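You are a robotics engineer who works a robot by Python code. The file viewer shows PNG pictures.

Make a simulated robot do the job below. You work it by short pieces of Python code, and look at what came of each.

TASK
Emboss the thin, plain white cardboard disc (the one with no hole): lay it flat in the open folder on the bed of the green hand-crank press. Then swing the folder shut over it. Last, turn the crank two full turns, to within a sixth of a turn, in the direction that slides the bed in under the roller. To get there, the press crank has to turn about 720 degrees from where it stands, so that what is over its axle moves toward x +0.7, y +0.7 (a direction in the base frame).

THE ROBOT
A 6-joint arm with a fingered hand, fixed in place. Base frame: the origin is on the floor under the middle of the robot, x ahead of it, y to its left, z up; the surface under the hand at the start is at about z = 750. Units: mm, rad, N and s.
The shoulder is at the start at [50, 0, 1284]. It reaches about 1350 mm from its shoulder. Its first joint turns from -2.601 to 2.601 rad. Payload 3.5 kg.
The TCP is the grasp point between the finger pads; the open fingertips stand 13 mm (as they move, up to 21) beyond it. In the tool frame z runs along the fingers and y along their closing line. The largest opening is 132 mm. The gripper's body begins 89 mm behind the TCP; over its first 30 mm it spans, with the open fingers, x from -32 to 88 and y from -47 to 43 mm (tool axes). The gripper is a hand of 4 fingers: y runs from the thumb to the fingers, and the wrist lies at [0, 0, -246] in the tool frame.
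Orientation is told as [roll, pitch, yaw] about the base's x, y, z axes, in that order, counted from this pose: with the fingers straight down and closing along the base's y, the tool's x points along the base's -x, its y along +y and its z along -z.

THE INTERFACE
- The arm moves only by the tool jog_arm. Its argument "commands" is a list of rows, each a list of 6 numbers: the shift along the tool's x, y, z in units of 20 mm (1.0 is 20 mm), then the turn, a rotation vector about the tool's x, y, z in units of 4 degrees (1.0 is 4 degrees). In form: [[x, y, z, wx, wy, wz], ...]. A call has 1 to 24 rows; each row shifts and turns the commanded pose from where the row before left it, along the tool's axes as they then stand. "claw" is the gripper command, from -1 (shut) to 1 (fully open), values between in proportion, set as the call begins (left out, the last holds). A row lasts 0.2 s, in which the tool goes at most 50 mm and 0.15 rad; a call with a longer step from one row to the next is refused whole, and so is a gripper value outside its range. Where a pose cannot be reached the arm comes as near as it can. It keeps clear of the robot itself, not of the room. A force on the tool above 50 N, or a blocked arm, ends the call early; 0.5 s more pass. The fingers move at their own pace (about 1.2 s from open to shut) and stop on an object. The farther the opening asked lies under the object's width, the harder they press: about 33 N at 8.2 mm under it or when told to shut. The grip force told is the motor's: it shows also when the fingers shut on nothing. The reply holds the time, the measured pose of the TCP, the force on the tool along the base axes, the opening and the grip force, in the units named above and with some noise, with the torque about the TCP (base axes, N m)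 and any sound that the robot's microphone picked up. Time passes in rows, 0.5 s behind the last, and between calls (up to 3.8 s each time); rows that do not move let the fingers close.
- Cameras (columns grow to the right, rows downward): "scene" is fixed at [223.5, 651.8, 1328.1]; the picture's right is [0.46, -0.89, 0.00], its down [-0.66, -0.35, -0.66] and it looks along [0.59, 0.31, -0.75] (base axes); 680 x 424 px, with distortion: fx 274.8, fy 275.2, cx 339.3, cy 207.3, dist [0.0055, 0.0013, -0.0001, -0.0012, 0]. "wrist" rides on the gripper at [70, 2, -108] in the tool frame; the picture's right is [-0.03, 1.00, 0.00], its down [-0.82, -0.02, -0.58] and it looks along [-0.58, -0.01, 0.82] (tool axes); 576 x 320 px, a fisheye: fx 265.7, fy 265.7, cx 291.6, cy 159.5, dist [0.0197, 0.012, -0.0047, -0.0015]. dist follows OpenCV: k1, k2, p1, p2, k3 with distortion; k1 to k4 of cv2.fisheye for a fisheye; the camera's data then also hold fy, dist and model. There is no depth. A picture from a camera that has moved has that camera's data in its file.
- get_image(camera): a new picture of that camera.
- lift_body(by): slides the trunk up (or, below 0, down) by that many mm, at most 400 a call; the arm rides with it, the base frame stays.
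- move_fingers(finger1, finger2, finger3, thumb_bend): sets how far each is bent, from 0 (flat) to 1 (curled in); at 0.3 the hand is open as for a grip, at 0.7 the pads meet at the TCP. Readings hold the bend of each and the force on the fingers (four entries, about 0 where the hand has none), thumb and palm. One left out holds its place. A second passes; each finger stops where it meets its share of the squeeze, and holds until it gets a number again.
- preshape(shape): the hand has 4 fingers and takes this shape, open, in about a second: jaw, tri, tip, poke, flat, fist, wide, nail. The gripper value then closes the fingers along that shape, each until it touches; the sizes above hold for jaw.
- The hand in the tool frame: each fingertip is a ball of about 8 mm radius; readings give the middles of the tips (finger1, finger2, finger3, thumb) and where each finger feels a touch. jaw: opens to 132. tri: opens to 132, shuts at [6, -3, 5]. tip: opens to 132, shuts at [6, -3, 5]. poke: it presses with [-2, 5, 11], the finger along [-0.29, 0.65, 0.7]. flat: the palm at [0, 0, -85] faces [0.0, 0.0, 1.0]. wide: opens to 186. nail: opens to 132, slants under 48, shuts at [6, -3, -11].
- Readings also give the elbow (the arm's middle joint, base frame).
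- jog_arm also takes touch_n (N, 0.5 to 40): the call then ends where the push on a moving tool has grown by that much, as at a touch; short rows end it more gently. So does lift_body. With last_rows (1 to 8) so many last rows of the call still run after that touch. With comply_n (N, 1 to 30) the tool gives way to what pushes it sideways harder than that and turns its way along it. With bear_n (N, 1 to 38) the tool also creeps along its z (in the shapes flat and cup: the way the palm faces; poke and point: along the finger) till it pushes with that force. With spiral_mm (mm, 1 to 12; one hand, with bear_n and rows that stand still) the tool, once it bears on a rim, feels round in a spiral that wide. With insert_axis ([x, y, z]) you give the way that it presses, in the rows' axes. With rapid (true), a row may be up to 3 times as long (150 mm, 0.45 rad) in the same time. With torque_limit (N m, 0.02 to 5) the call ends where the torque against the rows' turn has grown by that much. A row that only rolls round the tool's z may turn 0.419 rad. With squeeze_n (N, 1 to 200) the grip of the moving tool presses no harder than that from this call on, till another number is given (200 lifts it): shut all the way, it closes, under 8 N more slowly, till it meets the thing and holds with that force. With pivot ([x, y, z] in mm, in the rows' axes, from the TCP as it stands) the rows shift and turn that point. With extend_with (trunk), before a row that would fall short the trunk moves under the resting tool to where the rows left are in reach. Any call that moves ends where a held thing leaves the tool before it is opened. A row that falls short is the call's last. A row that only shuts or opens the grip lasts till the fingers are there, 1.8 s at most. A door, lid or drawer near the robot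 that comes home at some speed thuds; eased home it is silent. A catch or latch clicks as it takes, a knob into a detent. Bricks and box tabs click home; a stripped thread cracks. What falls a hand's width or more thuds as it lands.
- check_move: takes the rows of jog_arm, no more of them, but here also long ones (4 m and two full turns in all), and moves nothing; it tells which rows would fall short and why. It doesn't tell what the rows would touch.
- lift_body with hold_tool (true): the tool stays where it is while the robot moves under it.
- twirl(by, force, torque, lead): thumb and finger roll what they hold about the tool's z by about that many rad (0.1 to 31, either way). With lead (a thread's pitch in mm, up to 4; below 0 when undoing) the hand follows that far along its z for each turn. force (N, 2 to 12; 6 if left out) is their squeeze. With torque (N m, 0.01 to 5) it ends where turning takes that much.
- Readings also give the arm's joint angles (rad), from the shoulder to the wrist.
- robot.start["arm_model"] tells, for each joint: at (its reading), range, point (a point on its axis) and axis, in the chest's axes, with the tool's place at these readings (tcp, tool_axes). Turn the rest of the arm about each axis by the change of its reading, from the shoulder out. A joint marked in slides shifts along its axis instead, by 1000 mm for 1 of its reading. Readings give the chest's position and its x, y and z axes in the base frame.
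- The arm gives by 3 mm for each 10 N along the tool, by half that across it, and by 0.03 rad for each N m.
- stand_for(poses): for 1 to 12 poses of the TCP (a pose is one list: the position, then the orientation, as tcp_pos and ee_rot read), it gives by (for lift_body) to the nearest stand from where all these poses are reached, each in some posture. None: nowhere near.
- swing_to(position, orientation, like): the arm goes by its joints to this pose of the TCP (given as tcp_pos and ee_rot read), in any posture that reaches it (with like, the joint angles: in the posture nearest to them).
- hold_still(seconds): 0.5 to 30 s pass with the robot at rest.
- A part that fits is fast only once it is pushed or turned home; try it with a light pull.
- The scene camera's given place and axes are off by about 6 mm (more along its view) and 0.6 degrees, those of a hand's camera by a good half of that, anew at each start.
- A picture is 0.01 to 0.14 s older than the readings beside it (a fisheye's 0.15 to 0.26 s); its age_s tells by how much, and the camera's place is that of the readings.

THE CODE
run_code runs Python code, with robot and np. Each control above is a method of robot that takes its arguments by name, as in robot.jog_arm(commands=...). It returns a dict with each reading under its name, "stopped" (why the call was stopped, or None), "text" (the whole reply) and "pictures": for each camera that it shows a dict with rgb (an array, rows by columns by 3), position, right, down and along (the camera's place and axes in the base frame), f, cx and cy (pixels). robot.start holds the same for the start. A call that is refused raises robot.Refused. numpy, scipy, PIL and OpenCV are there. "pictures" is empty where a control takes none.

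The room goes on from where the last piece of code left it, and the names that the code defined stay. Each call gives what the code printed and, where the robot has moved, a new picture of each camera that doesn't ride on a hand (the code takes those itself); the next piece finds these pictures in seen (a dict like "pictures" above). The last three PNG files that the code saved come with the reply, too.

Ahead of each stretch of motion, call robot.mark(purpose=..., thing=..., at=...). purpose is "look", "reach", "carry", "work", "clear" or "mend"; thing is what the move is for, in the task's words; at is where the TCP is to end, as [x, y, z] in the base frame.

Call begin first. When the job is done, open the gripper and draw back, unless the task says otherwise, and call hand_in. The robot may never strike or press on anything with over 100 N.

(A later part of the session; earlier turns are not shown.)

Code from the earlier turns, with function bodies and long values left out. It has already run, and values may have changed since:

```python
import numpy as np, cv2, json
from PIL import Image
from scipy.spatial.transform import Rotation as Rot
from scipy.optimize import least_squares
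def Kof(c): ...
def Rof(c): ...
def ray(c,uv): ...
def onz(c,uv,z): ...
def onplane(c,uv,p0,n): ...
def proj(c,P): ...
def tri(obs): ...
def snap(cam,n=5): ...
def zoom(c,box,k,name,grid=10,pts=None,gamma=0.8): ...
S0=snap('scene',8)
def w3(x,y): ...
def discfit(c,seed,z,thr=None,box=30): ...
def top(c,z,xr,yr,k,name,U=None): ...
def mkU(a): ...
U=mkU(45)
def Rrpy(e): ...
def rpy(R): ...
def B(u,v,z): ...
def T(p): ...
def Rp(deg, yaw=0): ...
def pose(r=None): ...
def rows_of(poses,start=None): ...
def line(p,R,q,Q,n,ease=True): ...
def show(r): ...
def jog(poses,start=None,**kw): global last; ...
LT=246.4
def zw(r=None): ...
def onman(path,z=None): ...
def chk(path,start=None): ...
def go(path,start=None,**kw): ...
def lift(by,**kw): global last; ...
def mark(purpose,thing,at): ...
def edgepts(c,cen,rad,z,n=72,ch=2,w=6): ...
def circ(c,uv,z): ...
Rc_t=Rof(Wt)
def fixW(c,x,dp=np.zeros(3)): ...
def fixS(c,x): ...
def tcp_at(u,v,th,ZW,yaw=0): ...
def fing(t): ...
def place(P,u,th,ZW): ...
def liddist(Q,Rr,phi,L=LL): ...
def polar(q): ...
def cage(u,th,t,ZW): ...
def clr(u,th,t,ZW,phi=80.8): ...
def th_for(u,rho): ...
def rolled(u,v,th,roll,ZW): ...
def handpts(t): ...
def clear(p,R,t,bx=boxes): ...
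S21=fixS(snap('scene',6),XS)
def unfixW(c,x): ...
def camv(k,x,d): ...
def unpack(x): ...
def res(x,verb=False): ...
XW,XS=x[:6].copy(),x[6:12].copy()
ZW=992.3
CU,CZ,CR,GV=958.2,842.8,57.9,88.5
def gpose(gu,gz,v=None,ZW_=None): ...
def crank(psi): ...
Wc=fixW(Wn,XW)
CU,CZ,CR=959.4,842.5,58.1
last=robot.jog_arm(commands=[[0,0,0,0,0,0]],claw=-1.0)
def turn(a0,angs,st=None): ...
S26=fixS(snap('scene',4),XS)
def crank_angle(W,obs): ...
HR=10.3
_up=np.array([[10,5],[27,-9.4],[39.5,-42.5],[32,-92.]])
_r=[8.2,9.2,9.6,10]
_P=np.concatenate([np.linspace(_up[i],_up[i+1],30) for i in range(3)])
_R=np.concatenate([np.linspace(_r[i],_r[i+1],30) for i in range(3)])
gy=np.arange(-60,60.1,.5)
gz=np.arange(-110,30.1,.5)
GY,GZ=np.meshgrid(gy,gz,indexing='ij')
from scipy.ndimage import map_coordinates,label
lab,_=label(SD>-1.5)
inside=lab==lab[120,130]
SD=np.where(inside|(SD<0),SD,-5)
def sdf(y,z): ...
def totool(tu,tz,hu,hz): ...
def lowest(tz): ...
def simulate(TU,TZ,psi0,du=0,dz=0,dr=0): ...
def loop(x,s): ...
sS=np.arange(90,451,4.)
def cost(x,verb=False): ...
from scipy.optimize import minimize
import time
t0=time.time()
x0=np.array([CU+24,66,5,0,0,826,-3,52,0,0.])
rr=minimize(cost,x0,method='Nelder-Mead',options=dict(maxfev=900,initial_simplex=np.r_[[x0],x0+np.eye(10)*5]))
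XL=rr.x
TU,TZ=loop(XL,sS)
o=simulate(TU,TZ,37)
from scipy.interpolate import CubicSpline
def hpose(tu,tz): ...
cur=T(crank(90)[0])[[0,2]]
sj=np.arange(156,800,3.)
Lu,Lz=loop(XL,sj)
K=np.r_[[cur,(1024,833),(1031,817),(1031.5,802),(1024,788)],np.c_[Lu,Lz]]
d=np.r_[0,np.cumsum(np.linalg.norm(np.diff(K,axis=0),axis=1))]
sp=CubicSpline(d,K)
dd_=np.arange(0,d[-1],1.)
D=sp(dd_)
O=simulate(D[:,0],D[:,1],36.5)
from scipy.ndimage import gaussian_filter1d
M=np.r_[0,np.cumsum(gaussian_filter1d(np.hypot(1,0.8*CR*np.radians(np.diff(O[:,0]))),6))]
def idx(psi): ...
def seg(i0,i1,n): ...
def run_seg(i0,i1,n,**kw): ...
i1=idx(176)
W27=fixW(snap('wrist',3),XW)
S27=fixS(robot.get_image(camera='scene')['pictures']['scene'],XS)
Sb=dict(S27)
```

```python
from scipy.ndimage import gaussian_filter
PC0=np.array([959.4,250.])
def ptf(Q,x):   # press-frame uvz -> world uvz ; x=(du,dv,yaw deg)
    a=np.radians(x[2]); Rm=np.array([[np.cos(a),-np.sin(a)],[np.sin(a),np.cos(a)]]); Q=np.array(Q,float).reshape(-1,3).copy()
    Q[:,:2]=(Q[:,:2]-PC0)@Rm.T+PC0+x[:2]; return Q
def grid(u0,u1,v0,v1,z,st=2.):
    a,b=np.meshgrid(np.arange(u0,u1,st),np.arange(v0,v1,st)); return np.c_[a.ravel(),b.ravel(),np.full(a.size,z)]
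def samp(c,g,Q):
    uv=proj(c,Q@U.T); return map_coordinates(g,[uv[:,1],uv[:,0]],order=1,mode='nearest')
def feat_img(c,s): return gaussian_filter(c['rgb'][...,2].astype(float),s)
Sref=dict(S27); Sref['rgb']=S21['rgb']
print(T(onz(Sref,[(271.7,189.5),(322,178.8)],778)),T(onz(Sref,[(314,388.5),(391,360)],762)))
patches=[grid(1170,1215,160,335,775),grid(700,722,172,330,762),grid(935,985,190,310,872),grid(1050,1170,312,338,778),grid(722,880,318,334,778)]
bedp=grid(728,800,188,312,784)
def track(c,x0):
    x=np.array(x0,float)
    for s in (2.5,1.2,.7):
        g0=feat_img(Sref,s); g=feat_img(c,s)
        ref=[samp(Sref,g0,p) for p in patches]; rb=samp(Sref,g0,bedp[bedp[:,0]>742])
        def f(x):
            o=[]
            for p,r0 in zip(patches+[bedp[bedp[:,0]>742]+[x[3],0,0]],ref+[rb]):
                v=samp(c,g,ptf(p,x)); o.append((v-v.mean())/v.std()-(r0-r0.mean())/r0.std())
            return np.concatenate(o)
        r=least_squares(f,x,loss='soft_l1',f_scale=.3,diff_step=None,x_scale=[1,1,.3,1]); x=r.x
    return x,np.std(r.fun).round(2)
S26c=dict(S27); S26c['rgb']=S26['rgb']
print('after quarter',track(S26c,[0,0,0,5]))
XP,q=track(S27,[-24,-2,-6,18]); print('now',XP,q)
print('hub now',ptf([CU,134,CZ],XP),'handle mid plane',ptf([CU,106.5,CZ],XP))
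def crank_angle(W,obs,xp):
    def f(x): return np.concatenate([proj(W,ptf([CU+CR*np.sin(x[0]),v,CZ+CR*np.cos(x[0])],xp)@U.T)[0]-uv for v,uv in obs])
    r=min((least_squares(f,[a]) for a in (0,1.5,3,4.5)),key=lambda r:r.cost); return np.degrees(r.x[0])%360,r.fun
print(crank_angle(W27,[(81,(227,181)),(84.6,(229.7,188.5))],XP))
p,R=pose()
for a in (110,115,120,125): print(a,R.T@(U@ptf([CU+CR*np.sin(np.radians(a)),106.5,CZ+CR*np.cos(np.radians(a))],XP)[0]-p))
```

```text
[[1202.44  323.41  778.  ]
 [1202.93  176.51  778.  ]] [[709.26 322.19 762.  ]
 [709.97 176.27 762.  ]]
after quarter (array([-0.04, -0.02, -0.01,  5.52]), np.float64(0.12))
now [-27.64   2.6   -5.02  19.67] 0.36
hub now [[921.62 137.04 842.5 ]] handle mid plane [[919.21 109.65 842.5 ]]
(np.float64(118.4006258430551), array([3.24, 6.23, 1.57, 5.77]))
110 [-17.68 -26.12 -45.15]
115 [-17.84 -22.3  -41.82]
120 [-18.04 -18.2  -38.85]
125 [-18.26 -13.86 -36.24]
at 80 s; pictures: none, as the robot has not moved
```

```python
def handle_tool(a,b,dia=20.8):
    ra,rb=ray(Wc,a)[0],ray(Wc,b)[0]; m=(ra+rb)/np.linalg.norm(ra+rb)
    return Wc['position']+m*dia/2/np.sin(np.arccos(ra@rb)/2)
print('now',handle_tool((202.3,190),(257.3,186.5)),' at first grip',handle_tool((263.3,131),(303.7,129)))
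for a in (116,119,122): print(a,R.T@(U@ptf([CU+CR*np.sin(np.radians(a)),84.6,CZ+CR*np.cos(np.radians(a))],XP)[0]-p))
# cross-check of the press pose from hand-picked corners
b4=[(271.7,189.5,778),(322,178.8,778),(314,388.5,758),(391,360,758),(293,234,872),(336.5,224.5,872),(283,287,752),(360,266,752)]
af=[(279.7,192.8),(331,185.2),(302.5,406.3),(385,384.5),(294.5,244.5),(340,237),(283.5,296.3),(361.5,280)]
A_=np.array([T(onz(Sref,q[:2],q[2])[0]) for q in b4]); B_=np.array([T(onz(Sref,a,q[2])[0]) for a,q in zip(af,b4)])
r=least_squares(lambda x:(ptf(A_,x)-B_)[:,:2].ravel(),[0,0,0],loss='soft_l1'); print(r.x,r.fun)
print('folder',onz(Sref,[(295.7,279.3),(348,269.5),(367.5,343),(304.8,358.3)],784)@U)
print('pred',ptf(onz(Sref,[(297.4,277.7),(348.4,263.4),(375,333.2),(314.8,354.3)],784)@U+[XP[3],0,0],XP))
```

```text
now [  3.92 -18.79 -38.26]  at first grip [2.08 0.39 8.1 ]
116 [  3.95 -19.93 -41.94]
119 [  3.84 -17.47 -40.15]
122 [  3.71 -14.92 -38.5 ]
[-26.95   2.74  -5.09] [-1.75  0.37 -0.84 -0.81 -0.83  0.14 -0.42 -0.94  3.14  0.32  1.57  0.49  3.12  3.71 -0.21 -1.82]
folder [[908.91 312.33 784.  ]
 [897.63 197.97 784.  ]
 [744.9  210.92 784.  ]
 [754.55 326.42 784.  ]]
pred [[908.72 312.96 784.  ]
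 [898.81 197.61 784.  ]
 [744.26 210.16 784.  ]
 [753.3  326.42 784.  ]]
at 80 s; pictures: none, as the robot has not moved
```

```python
from scipy.optimize import brentq
XP=np.array([-27.3,2.7,-5.05,19.7]); GV=86.5; DC=17.7; TO=21.; TC=11.
CLAW=lambda t:-1+2*(2*t-16)/132
def hxy(psi): a=np.radians(psi); return CU+CR*np.sin(a),CZ+CR*np.cos(a)
def solve(psi,hf):
    hu,hz=hxy(psi)
    def f(th):
        y,z=hf(th); t=np.radians(th); return ZW-(LT+z)*np.sin(t)-y*np.cos(t)-hz
    th=brentq(f,0,80); y,z=hf(th); t=np.radians(th)
    return np.array([hu-z*np.cos(t)+y*np.sin(t),th]),np.array([y,z])
def ppose(ut,xp=None,v=None):
    xp=XP if xp is None else xp
    R=Rp(ut[1],xp[2])@np.diag([-1.,-1,1])
    return U@ptf([ut[0],GV if v is None else v,ZW+LT*R[2,2]],xp)[0],R
def ball(side,g,t=TO,ex=0): g=np.radians(g); return side*t+(DC+ex)*np.sin(g),5+(DC+ex)*np.cos(g)
def smin(a,b,k=6): return -k*np.logaddexp(-a/k,-b/k)
def smax(a,b,k=6): return -smin(-a,-b,k)
def on3(psi,ex=0): return solve(psi,lambda th:ball(-1,smax(smin((psi-th+90)%360-90-20,123),18),ex=ex))
def on2(psi,ex=0): return solve(psi,lambda th:ball(1,smax(smin((psi-th-120)%360+120-20,335),226),ex=ex))
def apex(psi,s,ex=0):   # s<0: that many mm up finger3's end link, s>0: up finger2's
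    g=np.radians(138); z0=5+(DC+ex-TC*np.sin(g))/np.cos(g)
    return solve(psi,lambda th:(s*0.743,z0-abs(s)*0.669))
def fdist(h,t):
    up=np.array([[t,5],[np.interp(t,[10,17,74],[27,33,68]),-9.7],[np.interp(t,[10,17,74],[39.5,44,58]),-42.5],[32,-92]])
    Pp=np.concatenate([np.linspace(up[i],up[i+1],40) for i in range(3)])
    return [round(np.hypot(sg*h[0]-Pp[:,0],h[1]-Pp[:,1]).min()-DC,1) for sg in (-1,1)]
def low(ut,t):
    s,co=np.sin(np.radians(ut[1])),np.cos(np.radians(ut[1])); d=np.interp(t,[10,17,74],[27,33,68])
    return round(ZW-LT*s-max(5*s+t*co+9,-9.7*s+d*co+10),1)
def rep(psi,o,t): print(psi,o[0],'h',o[1],'gt',round(psi-o[0][1]),'gap f3,f2',*fdist(o[1],t),'low',low(o[0],t))
for a in (45,60,90,119,140,160,180,195,205): rep(a,on3(a),TO)
rep(205,apex(205,-3,1),TO)
for a,s in ((205,-3),(225,-3),(245,-3),(255,0),(265,2),(280,2)): rep(a,apex(a,s),TC)
for a in (280,300,320,340,360,380,405): rep(a,on2(a),TO)
cmd=hpose(*D[i1])
allp=[on3(a) for a in range(120,206,17)]+[apex(a,0) for a in range(205,281,25)]+[on2(a) for a in range(280,406,25)]+[on3(a) for a in range(45,121,25)]
print(chk([ppose(o[0]) for o in allp],cmd))
```

```text
45 [974.01  27.17] h [-15.47  21.81] gt 18 gap f3,f2 0.0 22.5 low 842.7
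60 [983.37  29.95] h [-15.12  21.69] gt 30 gap f3,f2 0.0 22.1 low 833.4
90 [995.04  36.62] h [-11.15  19.7 ] gt 53 gap f3,f2 0.0 17.7 low 812.6
119 [994.75  44.28] h [-6.55 15.22] gt 75 gap f3,f2 0.0 11.7 low 791.7
140 [986.3   49.97] h [-4.36 11.04] gt 90 gap f3,f2 0.0 8.4 low 777.3
160 [972.8   54.69] h [-3.36  6.45] gt 105 gap f3,f2 0.0 6.7 low 766.0
180 [955.57  57.89] h [-3.68  1.34] gt 122 gap f3,f2 0.0 7.3 low 759.2
195 [941.4   58.68] h [-4.91 -2.37] gt 136 gap f3,f2 0.0 9.2 low 757.6
205 [932.08  57.97] h [-5.75 -3.99] gt 147 gap f3,f2 0.0 10.5 low 759.0
205 [938.97  60.39] h [ -2.23 -12.27] gt 145 gap f3,f2 7.8 11.2 low 754.4
205 [938.41  59.83] h [ -2.23 -10.92] gt 145 gap f3,f2 0.1 3.0 low 760.4
225 [922.81  54.69] h [ -2.23 -10.92] gt 170 gap f3,f2 0.1 3.0 low 771.8
245 [912.34  48.31] h [ -2.23 -10.92] gt 197 gap f3,f2 0.1 3.0 low 787.0
255 [909.7   43.95] h [ 0.   -8.91] gt 211 gap f3,f2 0.0 0.0 low 798.0
265 [910.27  40.62] h [  1.49 -10.25] gt 224 gap f3,f2 2.0 0.0 low 807.1
280 [911.36  35.91] h [  1.49 -10.25] gt 244 gap f3,f2 2.0 0.0 low 820.9
280 [911.54  33.8 ] h [ 7.39 -6.32] gt 246 gap f3,f2 12.9 0.0 low 821.1
300 [911.59  28.44] h [ 4.2  -0.57] gt 272 gap f3,f2 8.1 0.0 low 838.4
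320 [917.1   23.79] h [3.4  6.92] gt 296 gap f3,f2 6.8 0.0 low 854.4
340 [928.54  20.22] h [ 5.64 13.79] gt 320 gap f3,f2 10.3 0.0 low 867.2
360 [944.6   18.07] h [ 9.93 18.81] gt 342 gap f3,f2 16.2 0.0 low 875.2
380 [963.52  18.05] h [13.06 20.82] gt 362 gap f3,f2 19.9 0.0 low 875.3
405 [985.71  21.06] h [13.51 21.04] gt 384 gap f3,f2 20.4 0.0 low 864.1
every row is in reach
at 80 s; pictures: scene
```

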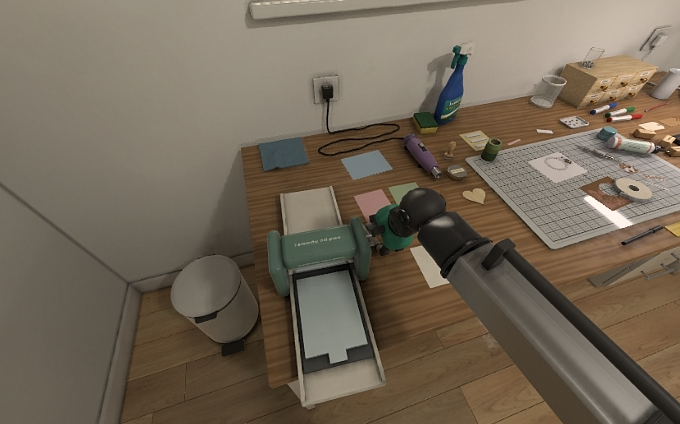

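```python
oA=solve(119,lambda th:(-4,-25)); gA=ppose(oA[0])
print(T(cmd[0]),T(gA[0]),oA)
mark('mend','press crank',gA[0])
pa=onman(line(*cmd,*gA,4),ZW)
hw=U@ptf([hxy(119)[0],104.5,hxy(119)[1]],XP)[0]
print([(Q.T@(hw-q)).round(1) for q,Q in [cmd]+pa])
go(pa,start=cmd); cmd=gA
W28=fixW(snap('wrist',4),XW); S28=dict(Sref); S28['rgb']=snap('scene',6)['rgb']
print(track(S28,XP))
def predpts(h): return proj(Wc,[[x,h[0]+dy,h[1]] for x in (GV-81,GV-84.6,GV-130.5) for dy in (-10.3,0,10.3)])
zoom(W28,(200,90,380,290),7,'a.png',pts=predpts(oA[1]))
```

```text
[967.72  86.5  773.34] [979.54  84.37 791.65] (array([1021.47,   54.52]), array([ -4, -25]))
[array([-16.8, -20.7, -35.4]), array([-17.2, -17.8, -33.2]), array([-17.6, -13. , -30. ]), array([-17.9,  -7.8, -27. ]), array([-18.,  -4., -25.])]
stop None | uvz [978.85  88.18 791.3 ] | z [ 0.57 -0.05 -0.82] y [-0.81  0.07 -0.58] | F [ 0.49 -0.35 -0.2 ] tq [ 0.02  0.01 -0.01] open 5.6 gf 0.0 ff [0.0, 0.0, 0.0, 0.0, 0.0, 0.0] t 81.3
    ["joints allow a turn about the tool's z of: [5.76, -0.175]"]
(array([-27.36,   2.61,  -5.03,  19.58]), np.float64(0.42))
at 81 s; pictures: scene, a.png
```

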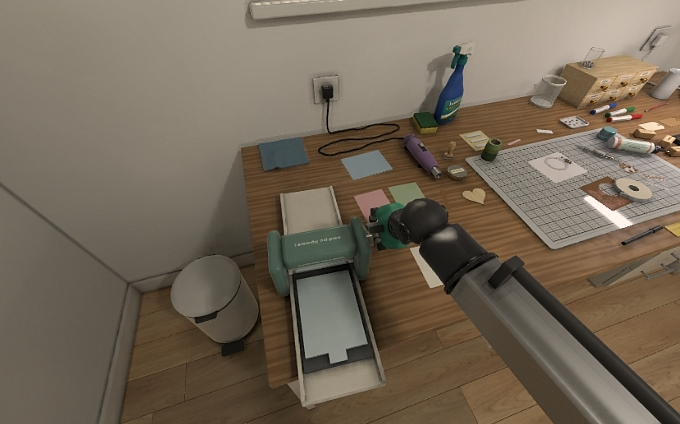

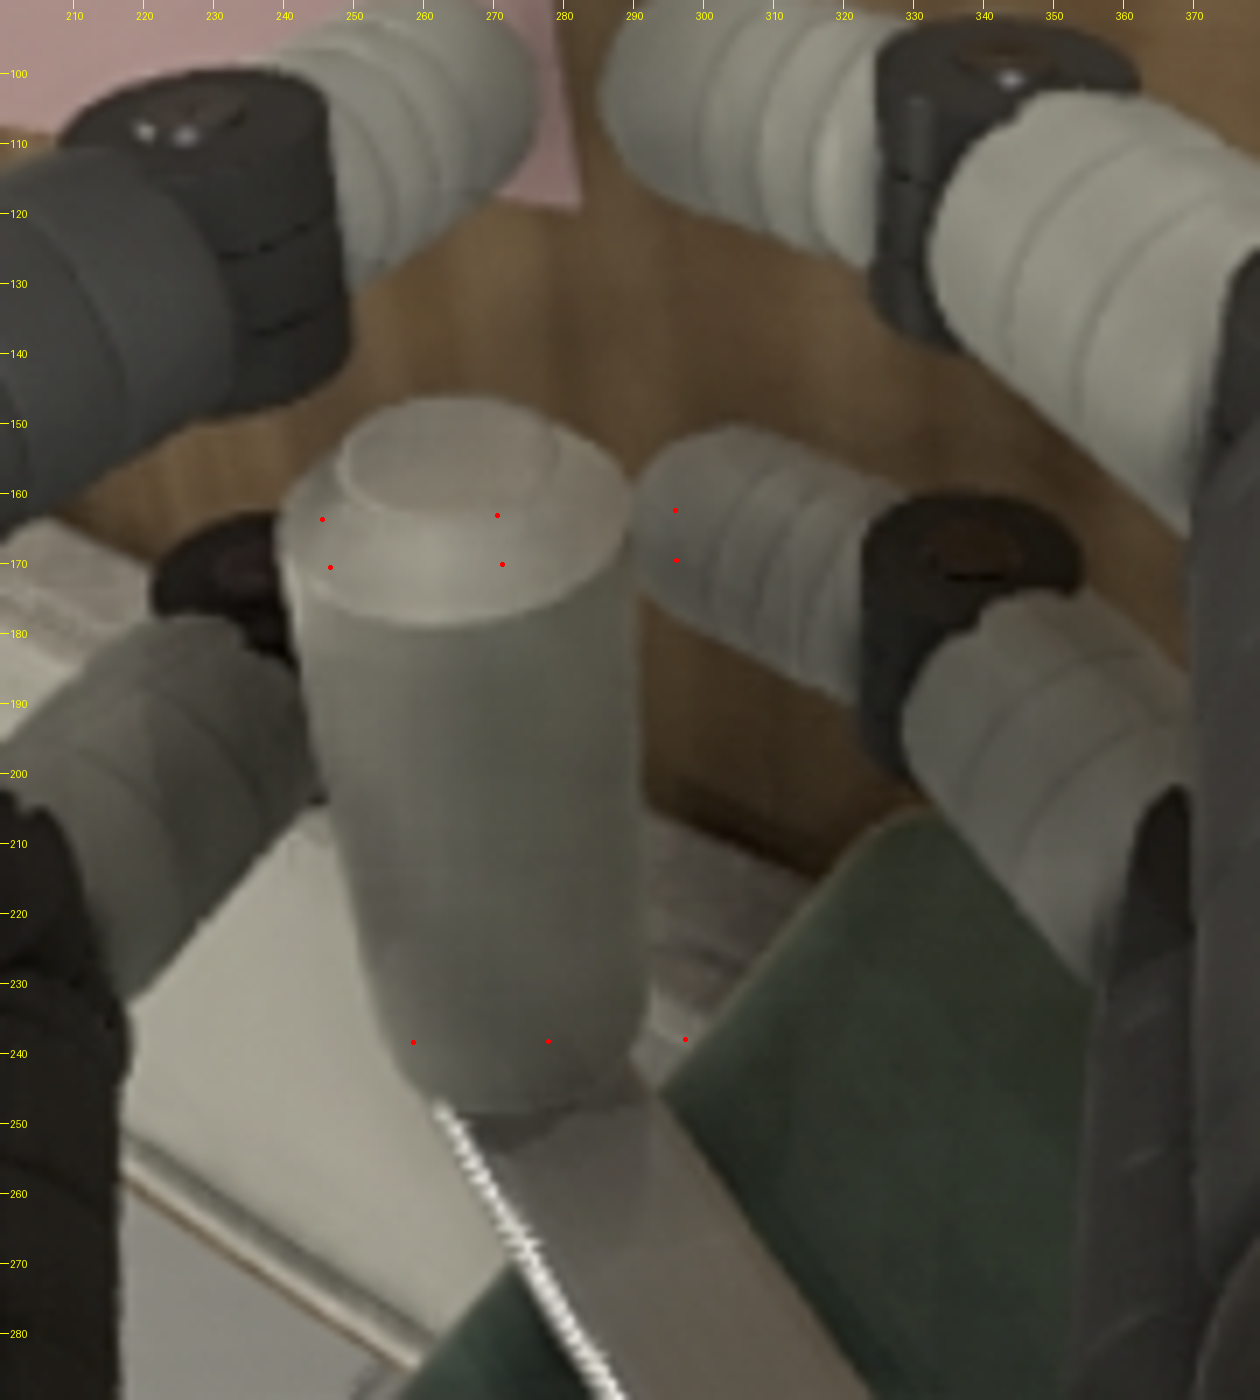

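```python
def tcp_cam(W):
    Rt_=Rof(W)@(Rot.from_rotvec(XW[3:6]).as_matrix()@Rc_t).T
    return W['position']-Rt_@(np.array([70,2,-108])+XW[:3]),Rt_
pc,Rc_=tcp_cam(W28); print('cam',T(pc),'read',T(pose()[0]),'cmd',T(cmd[0]),'rot err',np.degrees(T(Rot.from_matrix(pose()[1]@cmd[1].T).as_rotvec())))
def resync(cmd,W,k=.7):
    m=(tcp_cam(W)[0]+pose()[0])/2; d=(m-cmd[0])*k; d[2]=0
    return cmd[0]+d,cmd[1]
cmd=resync(cmd,W28)
def do(outs,claw,purpose='work',**kw):
    global cmd
    path=[ppose(o[0]) for o in outs]; mark(purpose,'press crank',path[-1][0])
    r=go(path,start=cmd,claw=claw,**kw); cmd=path[-1]; return r
def look(psi,h,bed):
    global Wl,Sl,XT
    Wl=fixW(snap('wrist',3),XW); Sl=dict(Sref); Sl['rgb']=snap('scene',5)['rgb']
    XT,q=track(Sl,[*XP[:3],bed]); a=np.radians(psi); F=T(last['force'])
    print('press',XT,q,'| radial F',round(F[0]*np.sin(a)+F[2]*np.cos(a),1),'tangential F',round(F[0]*np.cos(a)-F[2]*np.sin(a),1),'| err read',T(pose()[0]-cmd[0]),'cam',T(tcp_cam(Wl)[0]-cmd[0]),last['fingertips'][1:3])
    zoom(Wl,(200,70,380,260),6,'a.png',pts=predpts(h))
outs=[solve(119,lambda th,h=h:h) for h in ((-3.3,-22),(-1.5,-14),(-0.5,-4),(-0.5,6),(-1.5,13))]+[on3(a) for a in (119,126,135,146,157,168,178,186,190)]
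do(outs,CLAW(TO))
look(190,outs[-1][1],31)
```

```text
cam [977.99  86.29 790.97] read [978.85  88.18 791.3 ] cmd [979.54  84.37 791.65] rot err [-0.03  0.36 -0.  ]
stop None | uvz [906.23  90.37 782.8 ] | z [ 0.52 -0.05 -0.85] y [-0.85  0.08 -0.52] | F [2.69 0.57 2.6 ] tq [ 0.04 -0.05 -0.03] open 27.4 gf 0.1 ff [0.0, 0.0, 3.5, 0.0, 0.0, 0.0] t 84.6
    ['touch: [-, -, [-18.6, -16.8, 3.9], -]', "joints allow a turn about the tool's z of: [5.76, -0.175]"]
press [-27.64   2.62  -5.04  31.38] 0.32 | radial F -3.0 tangential F -2.2 | err read [ 1.7  -0.63  0.86] cam [ 2.32  0.4  -0.1 ] [[-18.1, 21.5, 4.9], [-17.7, -22.1, 5.5]]
at 85 s; pictures: scene, a.png
```

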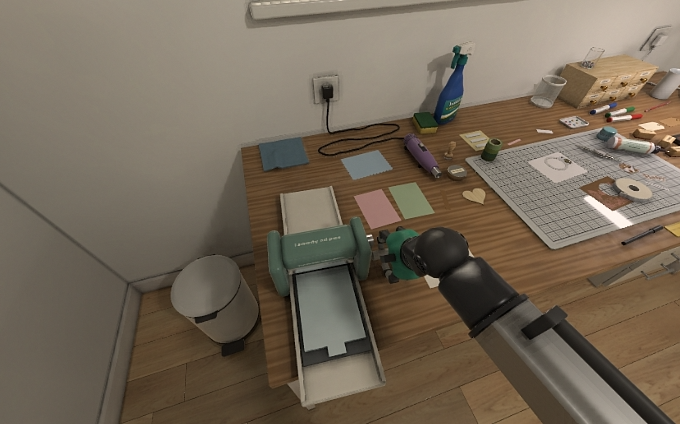

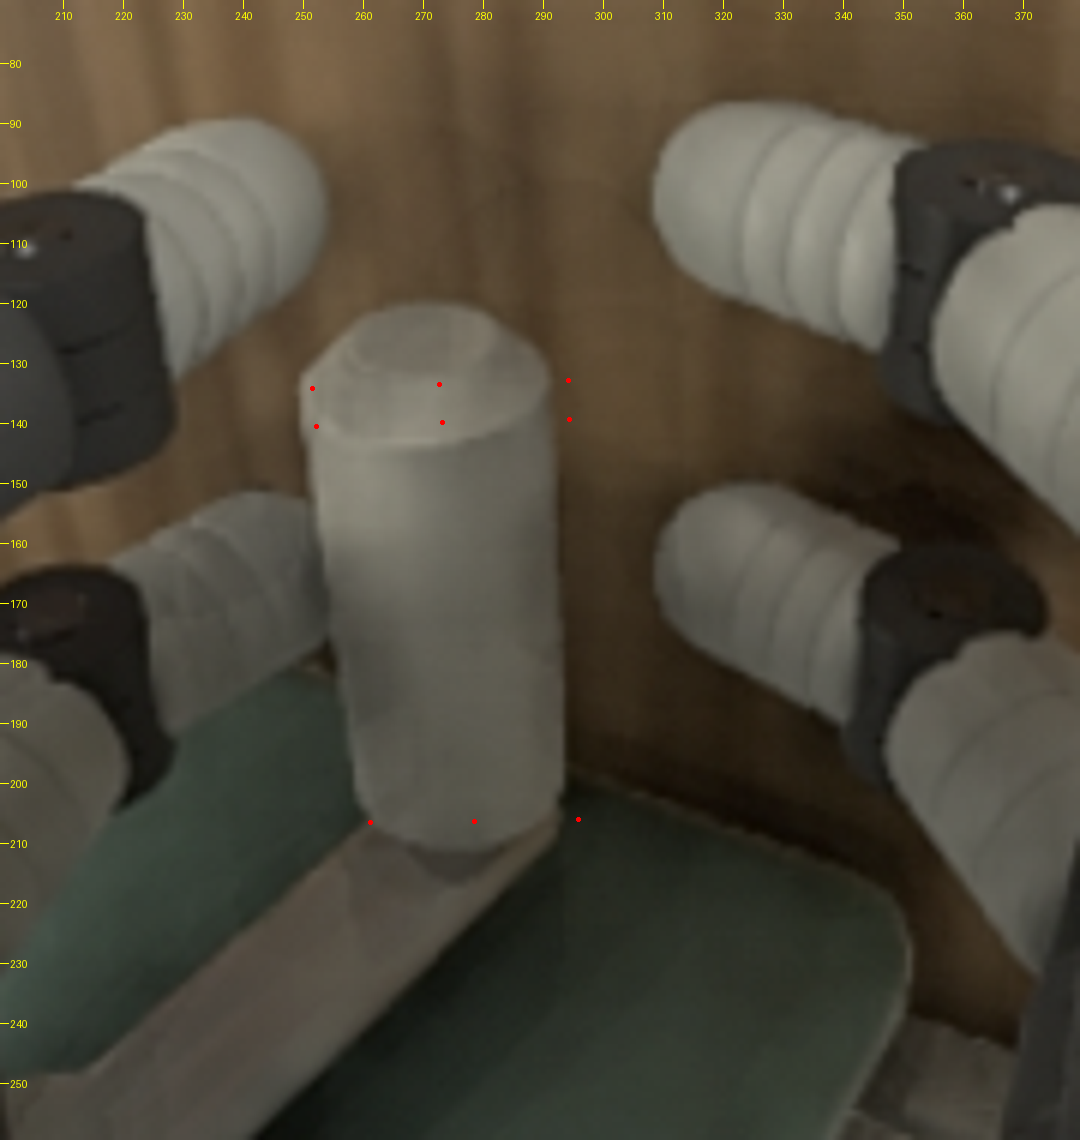

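```python
outs=[on3(a) for a in (197,206,212)]+[apex(212,-3,1.5)]
do(outs,CLAW(TO))
outs=[apex(212,-3,0.5)]+[apex(a,s) for a,s in ((219,-3),(230,-3),(242,-3),(254,-1),(265,1.5),(275,2),(280,2))]
do(outs,CLAW(TC))
look(280,outs[-1][1],46)
```

```text
stop None | uvz [893.01  93.69 782.5 ] | z [ 0.51 -0.04 -0.86] y [-0.86  0.08 -0.51] | F [ 0.85 -0.57  0.7 ] tq [ 0.04  0.   -0.04] open 26.6 gf 0.0 ff [0.0, 0.0, 1.0, 0.1, 0.0, 0.1] t 86.0
    ['touch: [-, -, [-18.2, -9.9, 0.1], -]', "joints allow a turn about the tool's z of: [5.76, -0.175]"]
stop None | uvz [870.73  93.62 847.5 ] | z [ 0.8  -0.08 -0.59] y [-0.59  0.05 -0.81] | F [-0.42 -0.28 -4.9 ] tq [-0.06 -0.04  0.01] open 7.4 gf 0.0 ff [0.1, 4.5, 0.0, 0.1, 0.0, 0.1] t 88.1
    ['touch: [-, [-17.9, 15.0, 0.2], -, -]', "joints allow a turn about the tool's z of: [5.585, -0.349]"]
press [-27.54   2.75  -5.08  46.87] 0.31 | radial F -0.4 tangential F -4.9 | err read [ 0.88 -0.44 -0.28] cam [ 2.85 -0.5  -1.13] [[-17.5, 16.5, 6.6], [-18.5, -10.7, 4.8]]
at 89 s; pictures: scene, a.png
```

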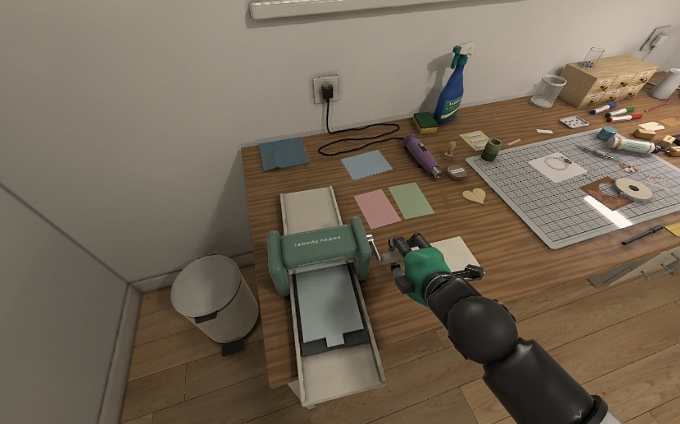

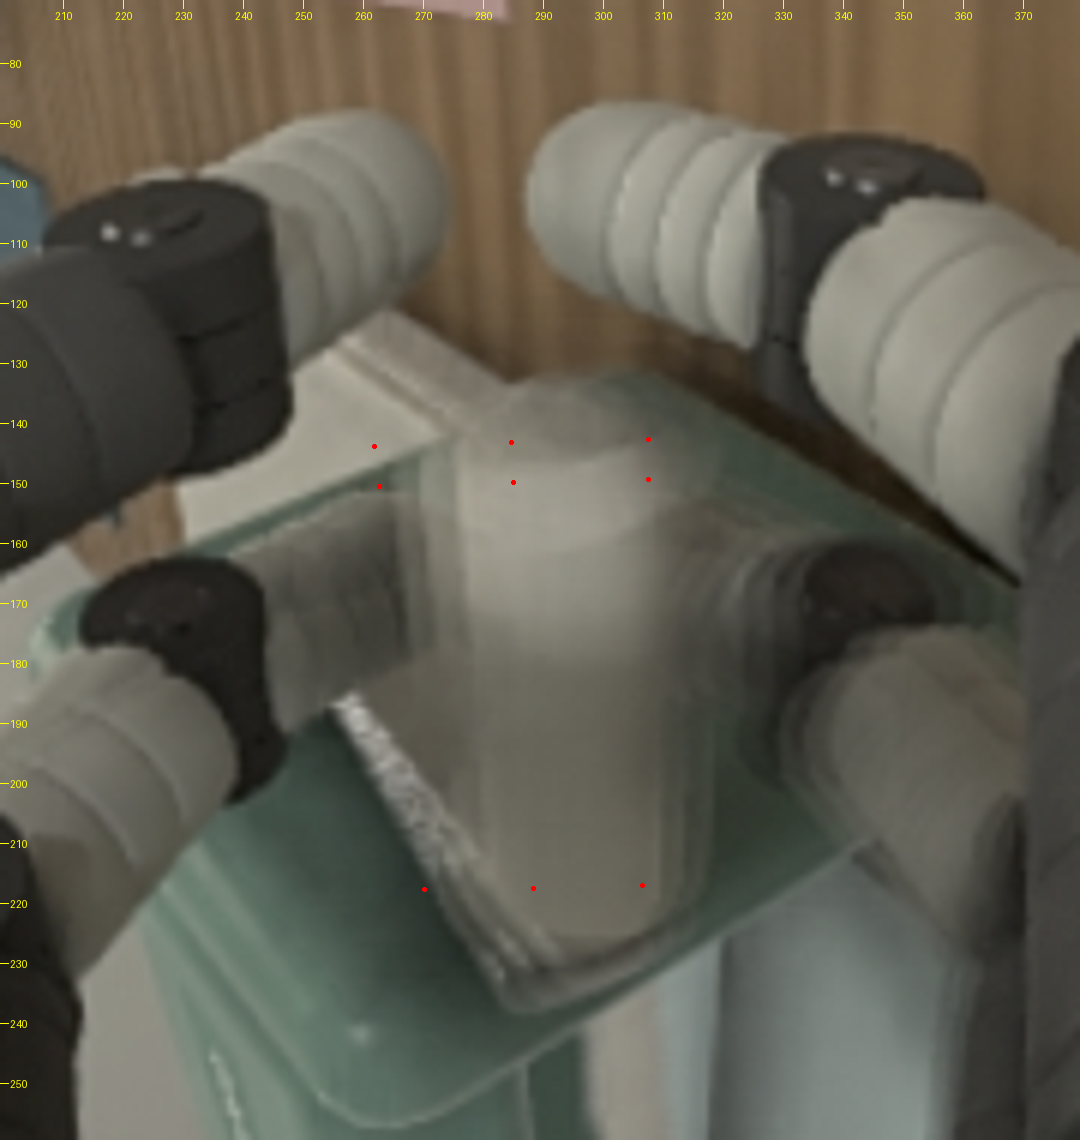

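```python
outs=[on2(a) for a in (283,291,301,312,324,336,348,360,372,384,395,402,405)]
do(outs,CLAW(TO))
look(405,outs[-1][1],67)
```

```text
stop None | uvz [944.48  87.47 902.8 ] | z [ 0.93 -0.08 -0.36] y [-0.36  0.04 -0.93] | F [-0.28 -0.42  0.1 ] tq [0.   0.   0.02] open 26.4 gf 0.0 ff [0.0, 0.0, 0.0, 0.1, 0.0, 0.1] t 92.3
    ["joints allow a turn about the tool's z of: [5.411, -0.524]"]
press [-27.64   2.71  -5.06  67.55] 0.31 | radial F -0.1 tangential F -0.3 | err read [ 0.57 -0.05 -0.95] cam [ 0.42 -0.04 -0.4 ] [[-18.3, 25.4, 7.4], [-18.1, -21.3, 5.1]]
at 92 s; pictures: scene, a.png
```

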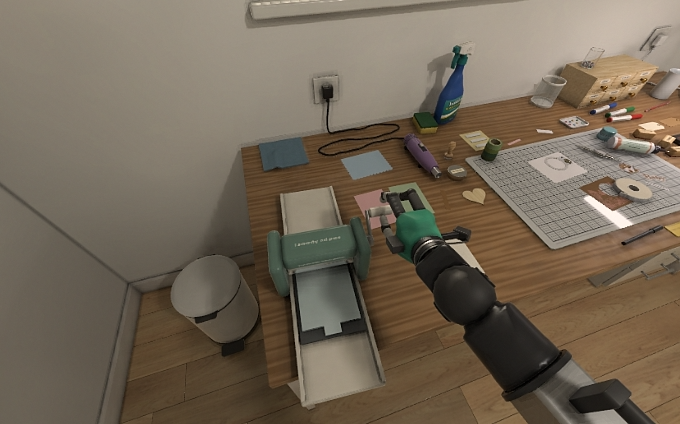

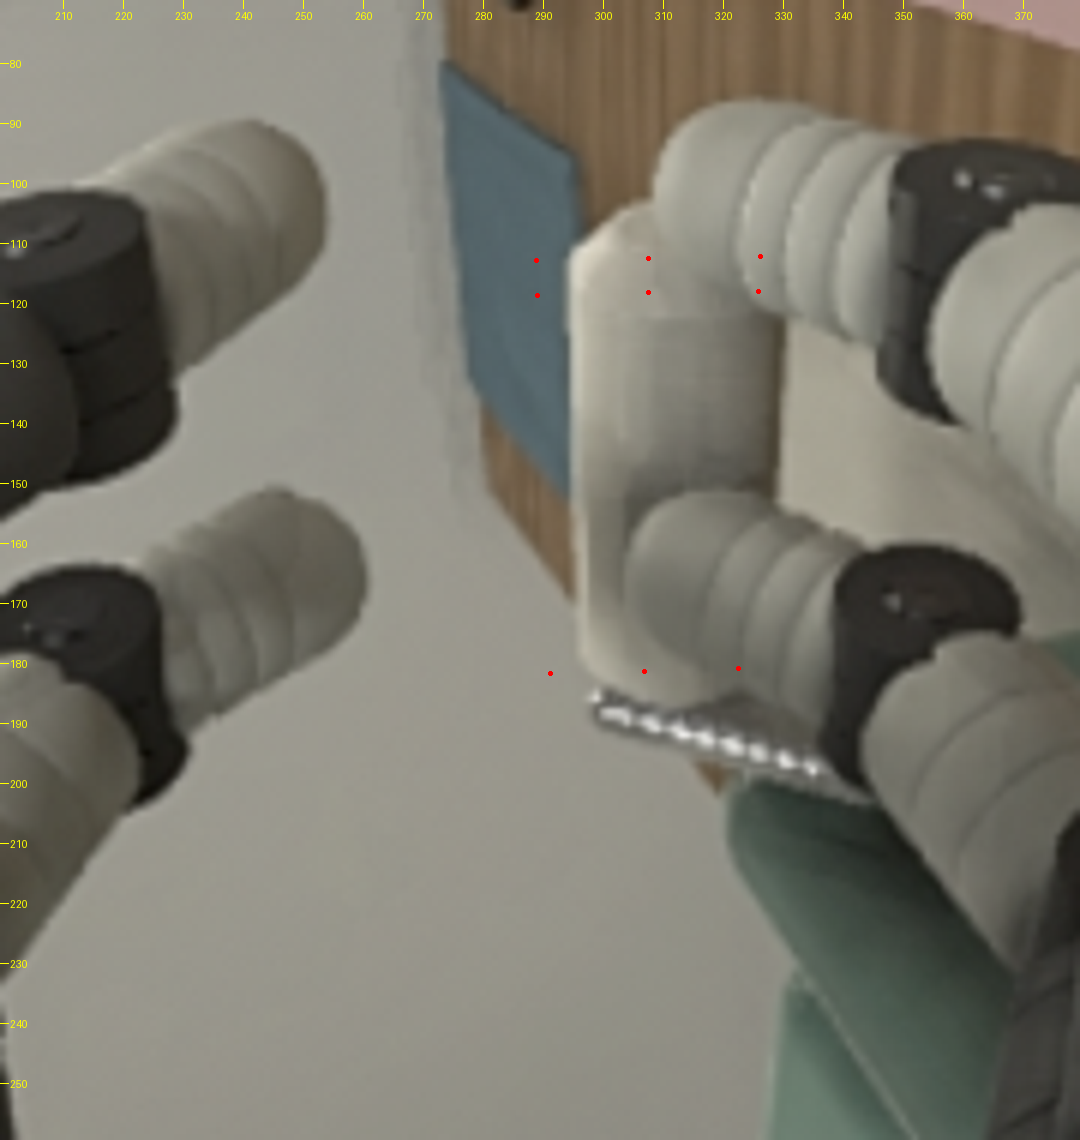

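```python
outs=[solve(408.5,lambda th,h=h:h) for h in ((9,24),(-3,24.5),(-13,24))]+[on3(a) for a in (411,420,432,444,456,468,480,492,503,512,517)]
do(outs,CLAW(TO))
look(517,outs[-1][1],85)
```

```text
stop None | uvz [933.38  89.66 793.6 ] | z [ 0.58 -0.06 -0.81] y [-0.81  0.08 -0.58] | F [ 0.99 -0.14  2.6 ] tq [ 0.03 -0.06  0.02] open 26.1 gf 0.0 ff [0.1, 0.1, 2.7, 0.1, 0.0, 0.1] t 95.6
    ['touch: [-, -, [-18.6, -14.8, 6.9], -]', "joints allow a turn about the tool's z of: [5.76, -0.175]", 'heard: thud']
press [-27.55   2.69  -5.04  85.35] 0.34 | radial F -2.0 tangential F -1.9 | err read [0.03 1.21 0.79] cam [-0.01 -0.86  0.22] [[-17.9, 21.1, 4.6], [-18.1, -21.3, 5.1]]
at 96 s; pictures: scene, a.png
```

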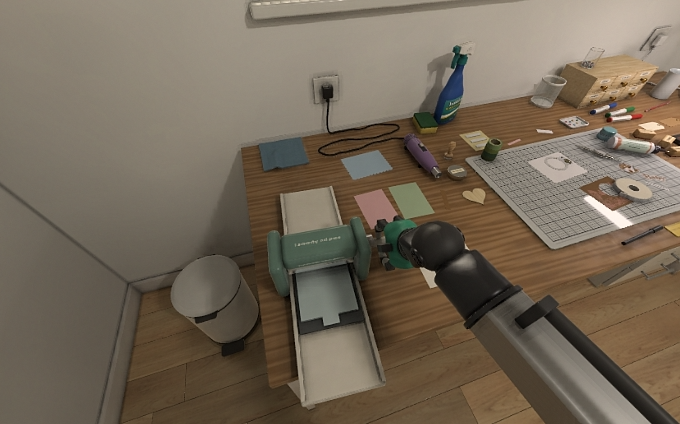

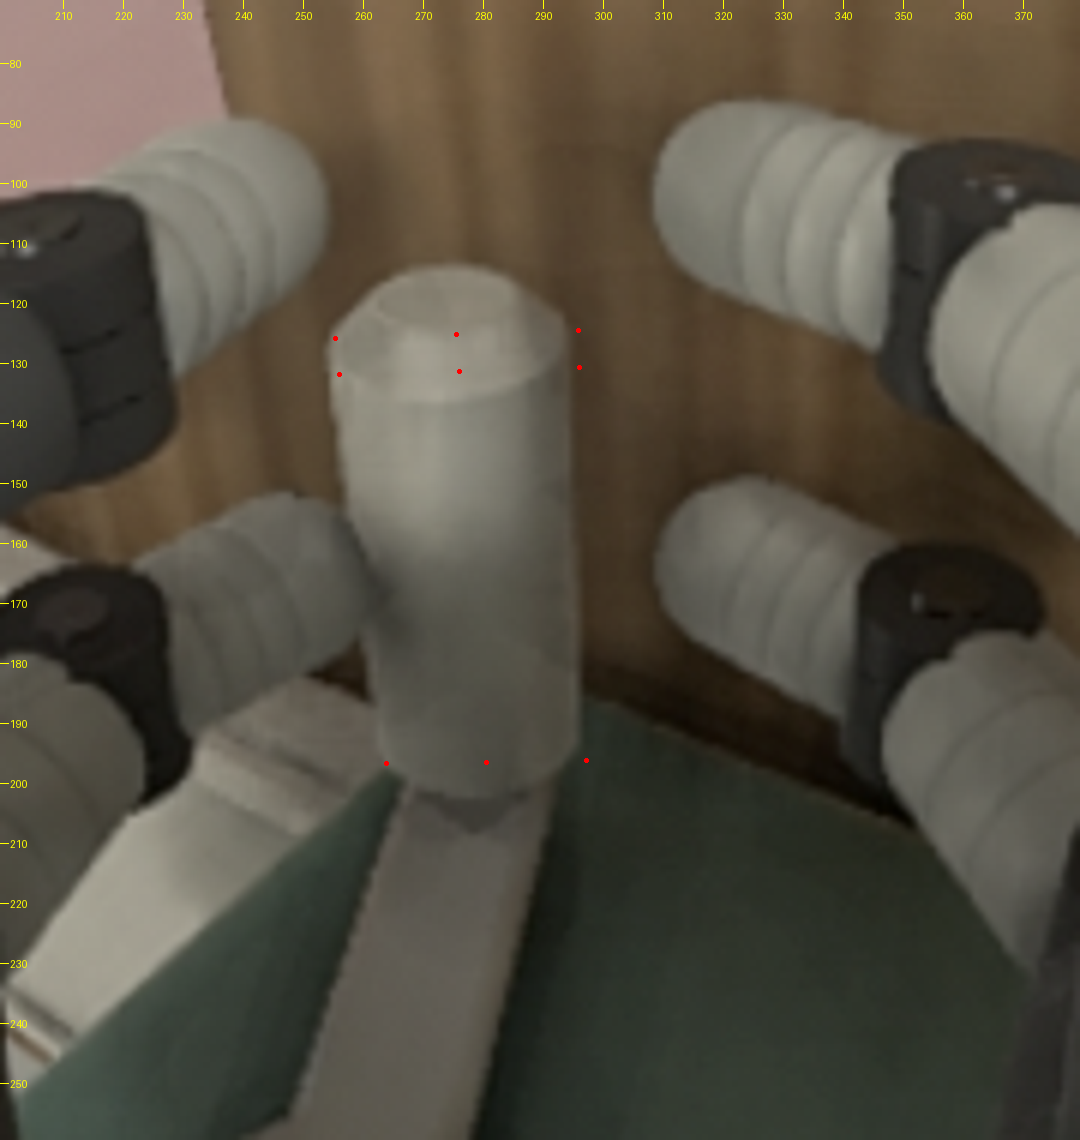

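```python
Sn=snap('scene',8)
a=Sn['rgb'].astype(float); b=S0['rgb'].astype(float); b*=np.median(a/np.maximum(b,1))
df=np.clip(np.abs(a-b).max(-1)*4,0,255).astype(np.uint8)
Image.fromarray(df).resize((1700,1060),Image.BICUBIC).save('a.png')
Image.fromarray((255*(a/255)**.8).astype(np.uint8)).resize((2040,1272),Image.LANCZOS).save('b.png')
zoom(Sn,(260,200,420,360),8,'c.png')
```

```text
at 96 s; pictures: a.png, c.png
```

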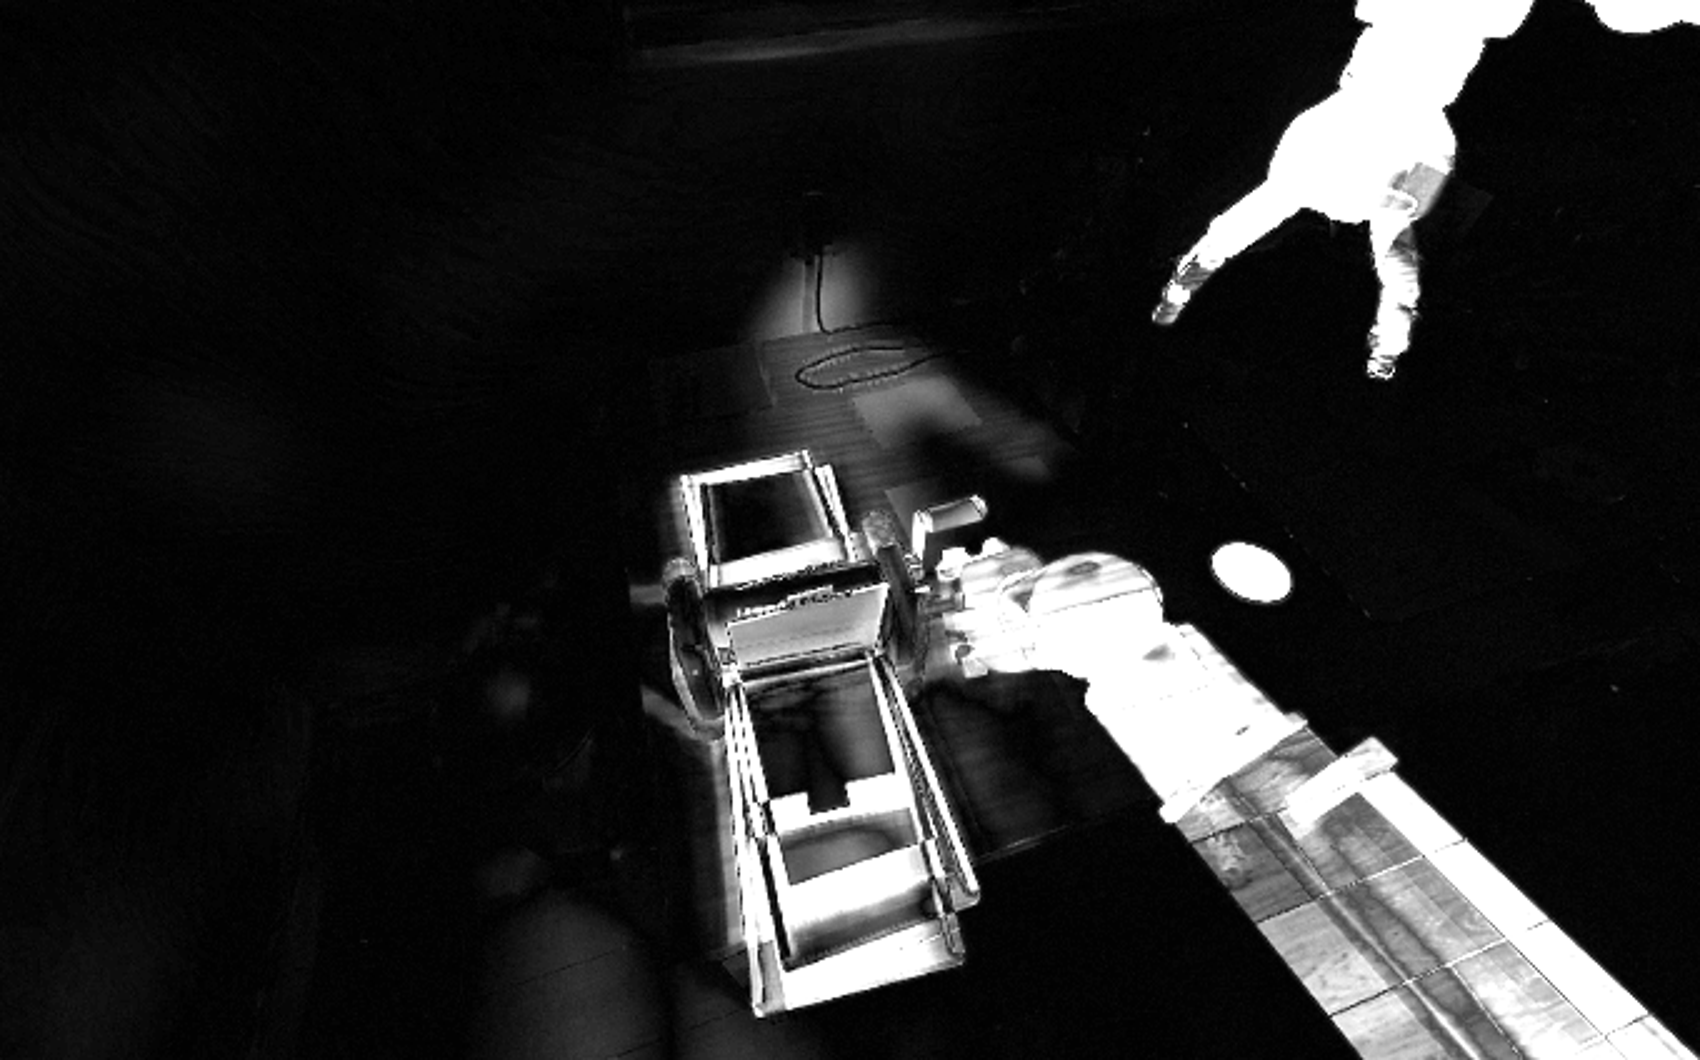

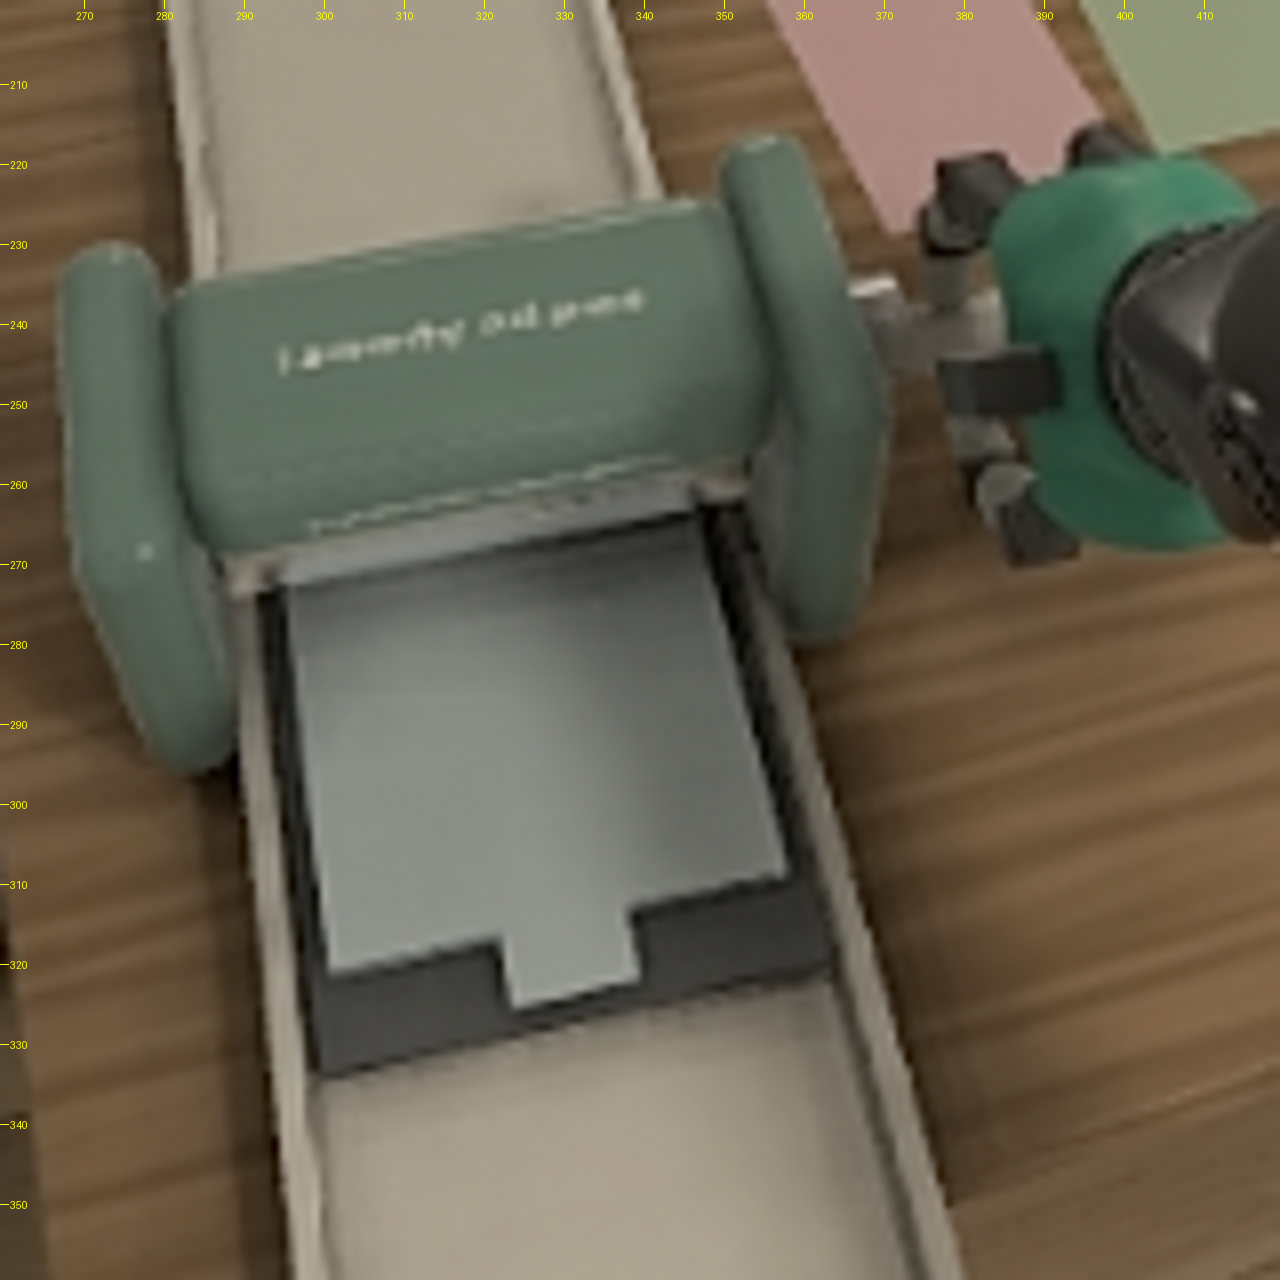

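```python
outs=[on3(a) for a in (523,533,544,555,565,572)]+[apex(572,-3,1.5)]
do(outs,CLAW(TO))
look(572,outs[-1][1],94)
```

```text
stop None | uvz [893.5   92.21 781.8 ] | z [ 0.51 -0.05 -0.86] y [-0.85  0.08 -0.51] | F [3.96 0.42 0.7 ] tq [-0.    0.01 -0.06] open 25.8 gf 0.0 ff [0.1, 0.0, 3.3, 0.0, 0.0, 0.0] t 97.5
    ['touch: [-, -, [-17.7, -11.9, 2.0], -]', "joints allow a turn about the tool's z of: [5.76, -0.175]"]
press [-27.67   2.71  -5.05  93.62] 0.32 | radial F -2.7 tangential F -3.0 | err read [1.74 0.08 0.81] cam [ 3.59 -1.18  0.81] [[-17.9, 21.1, 4.6], [-18.1, -18.2, 4.4]]
at 97 s; pictures: scene, a.png
```

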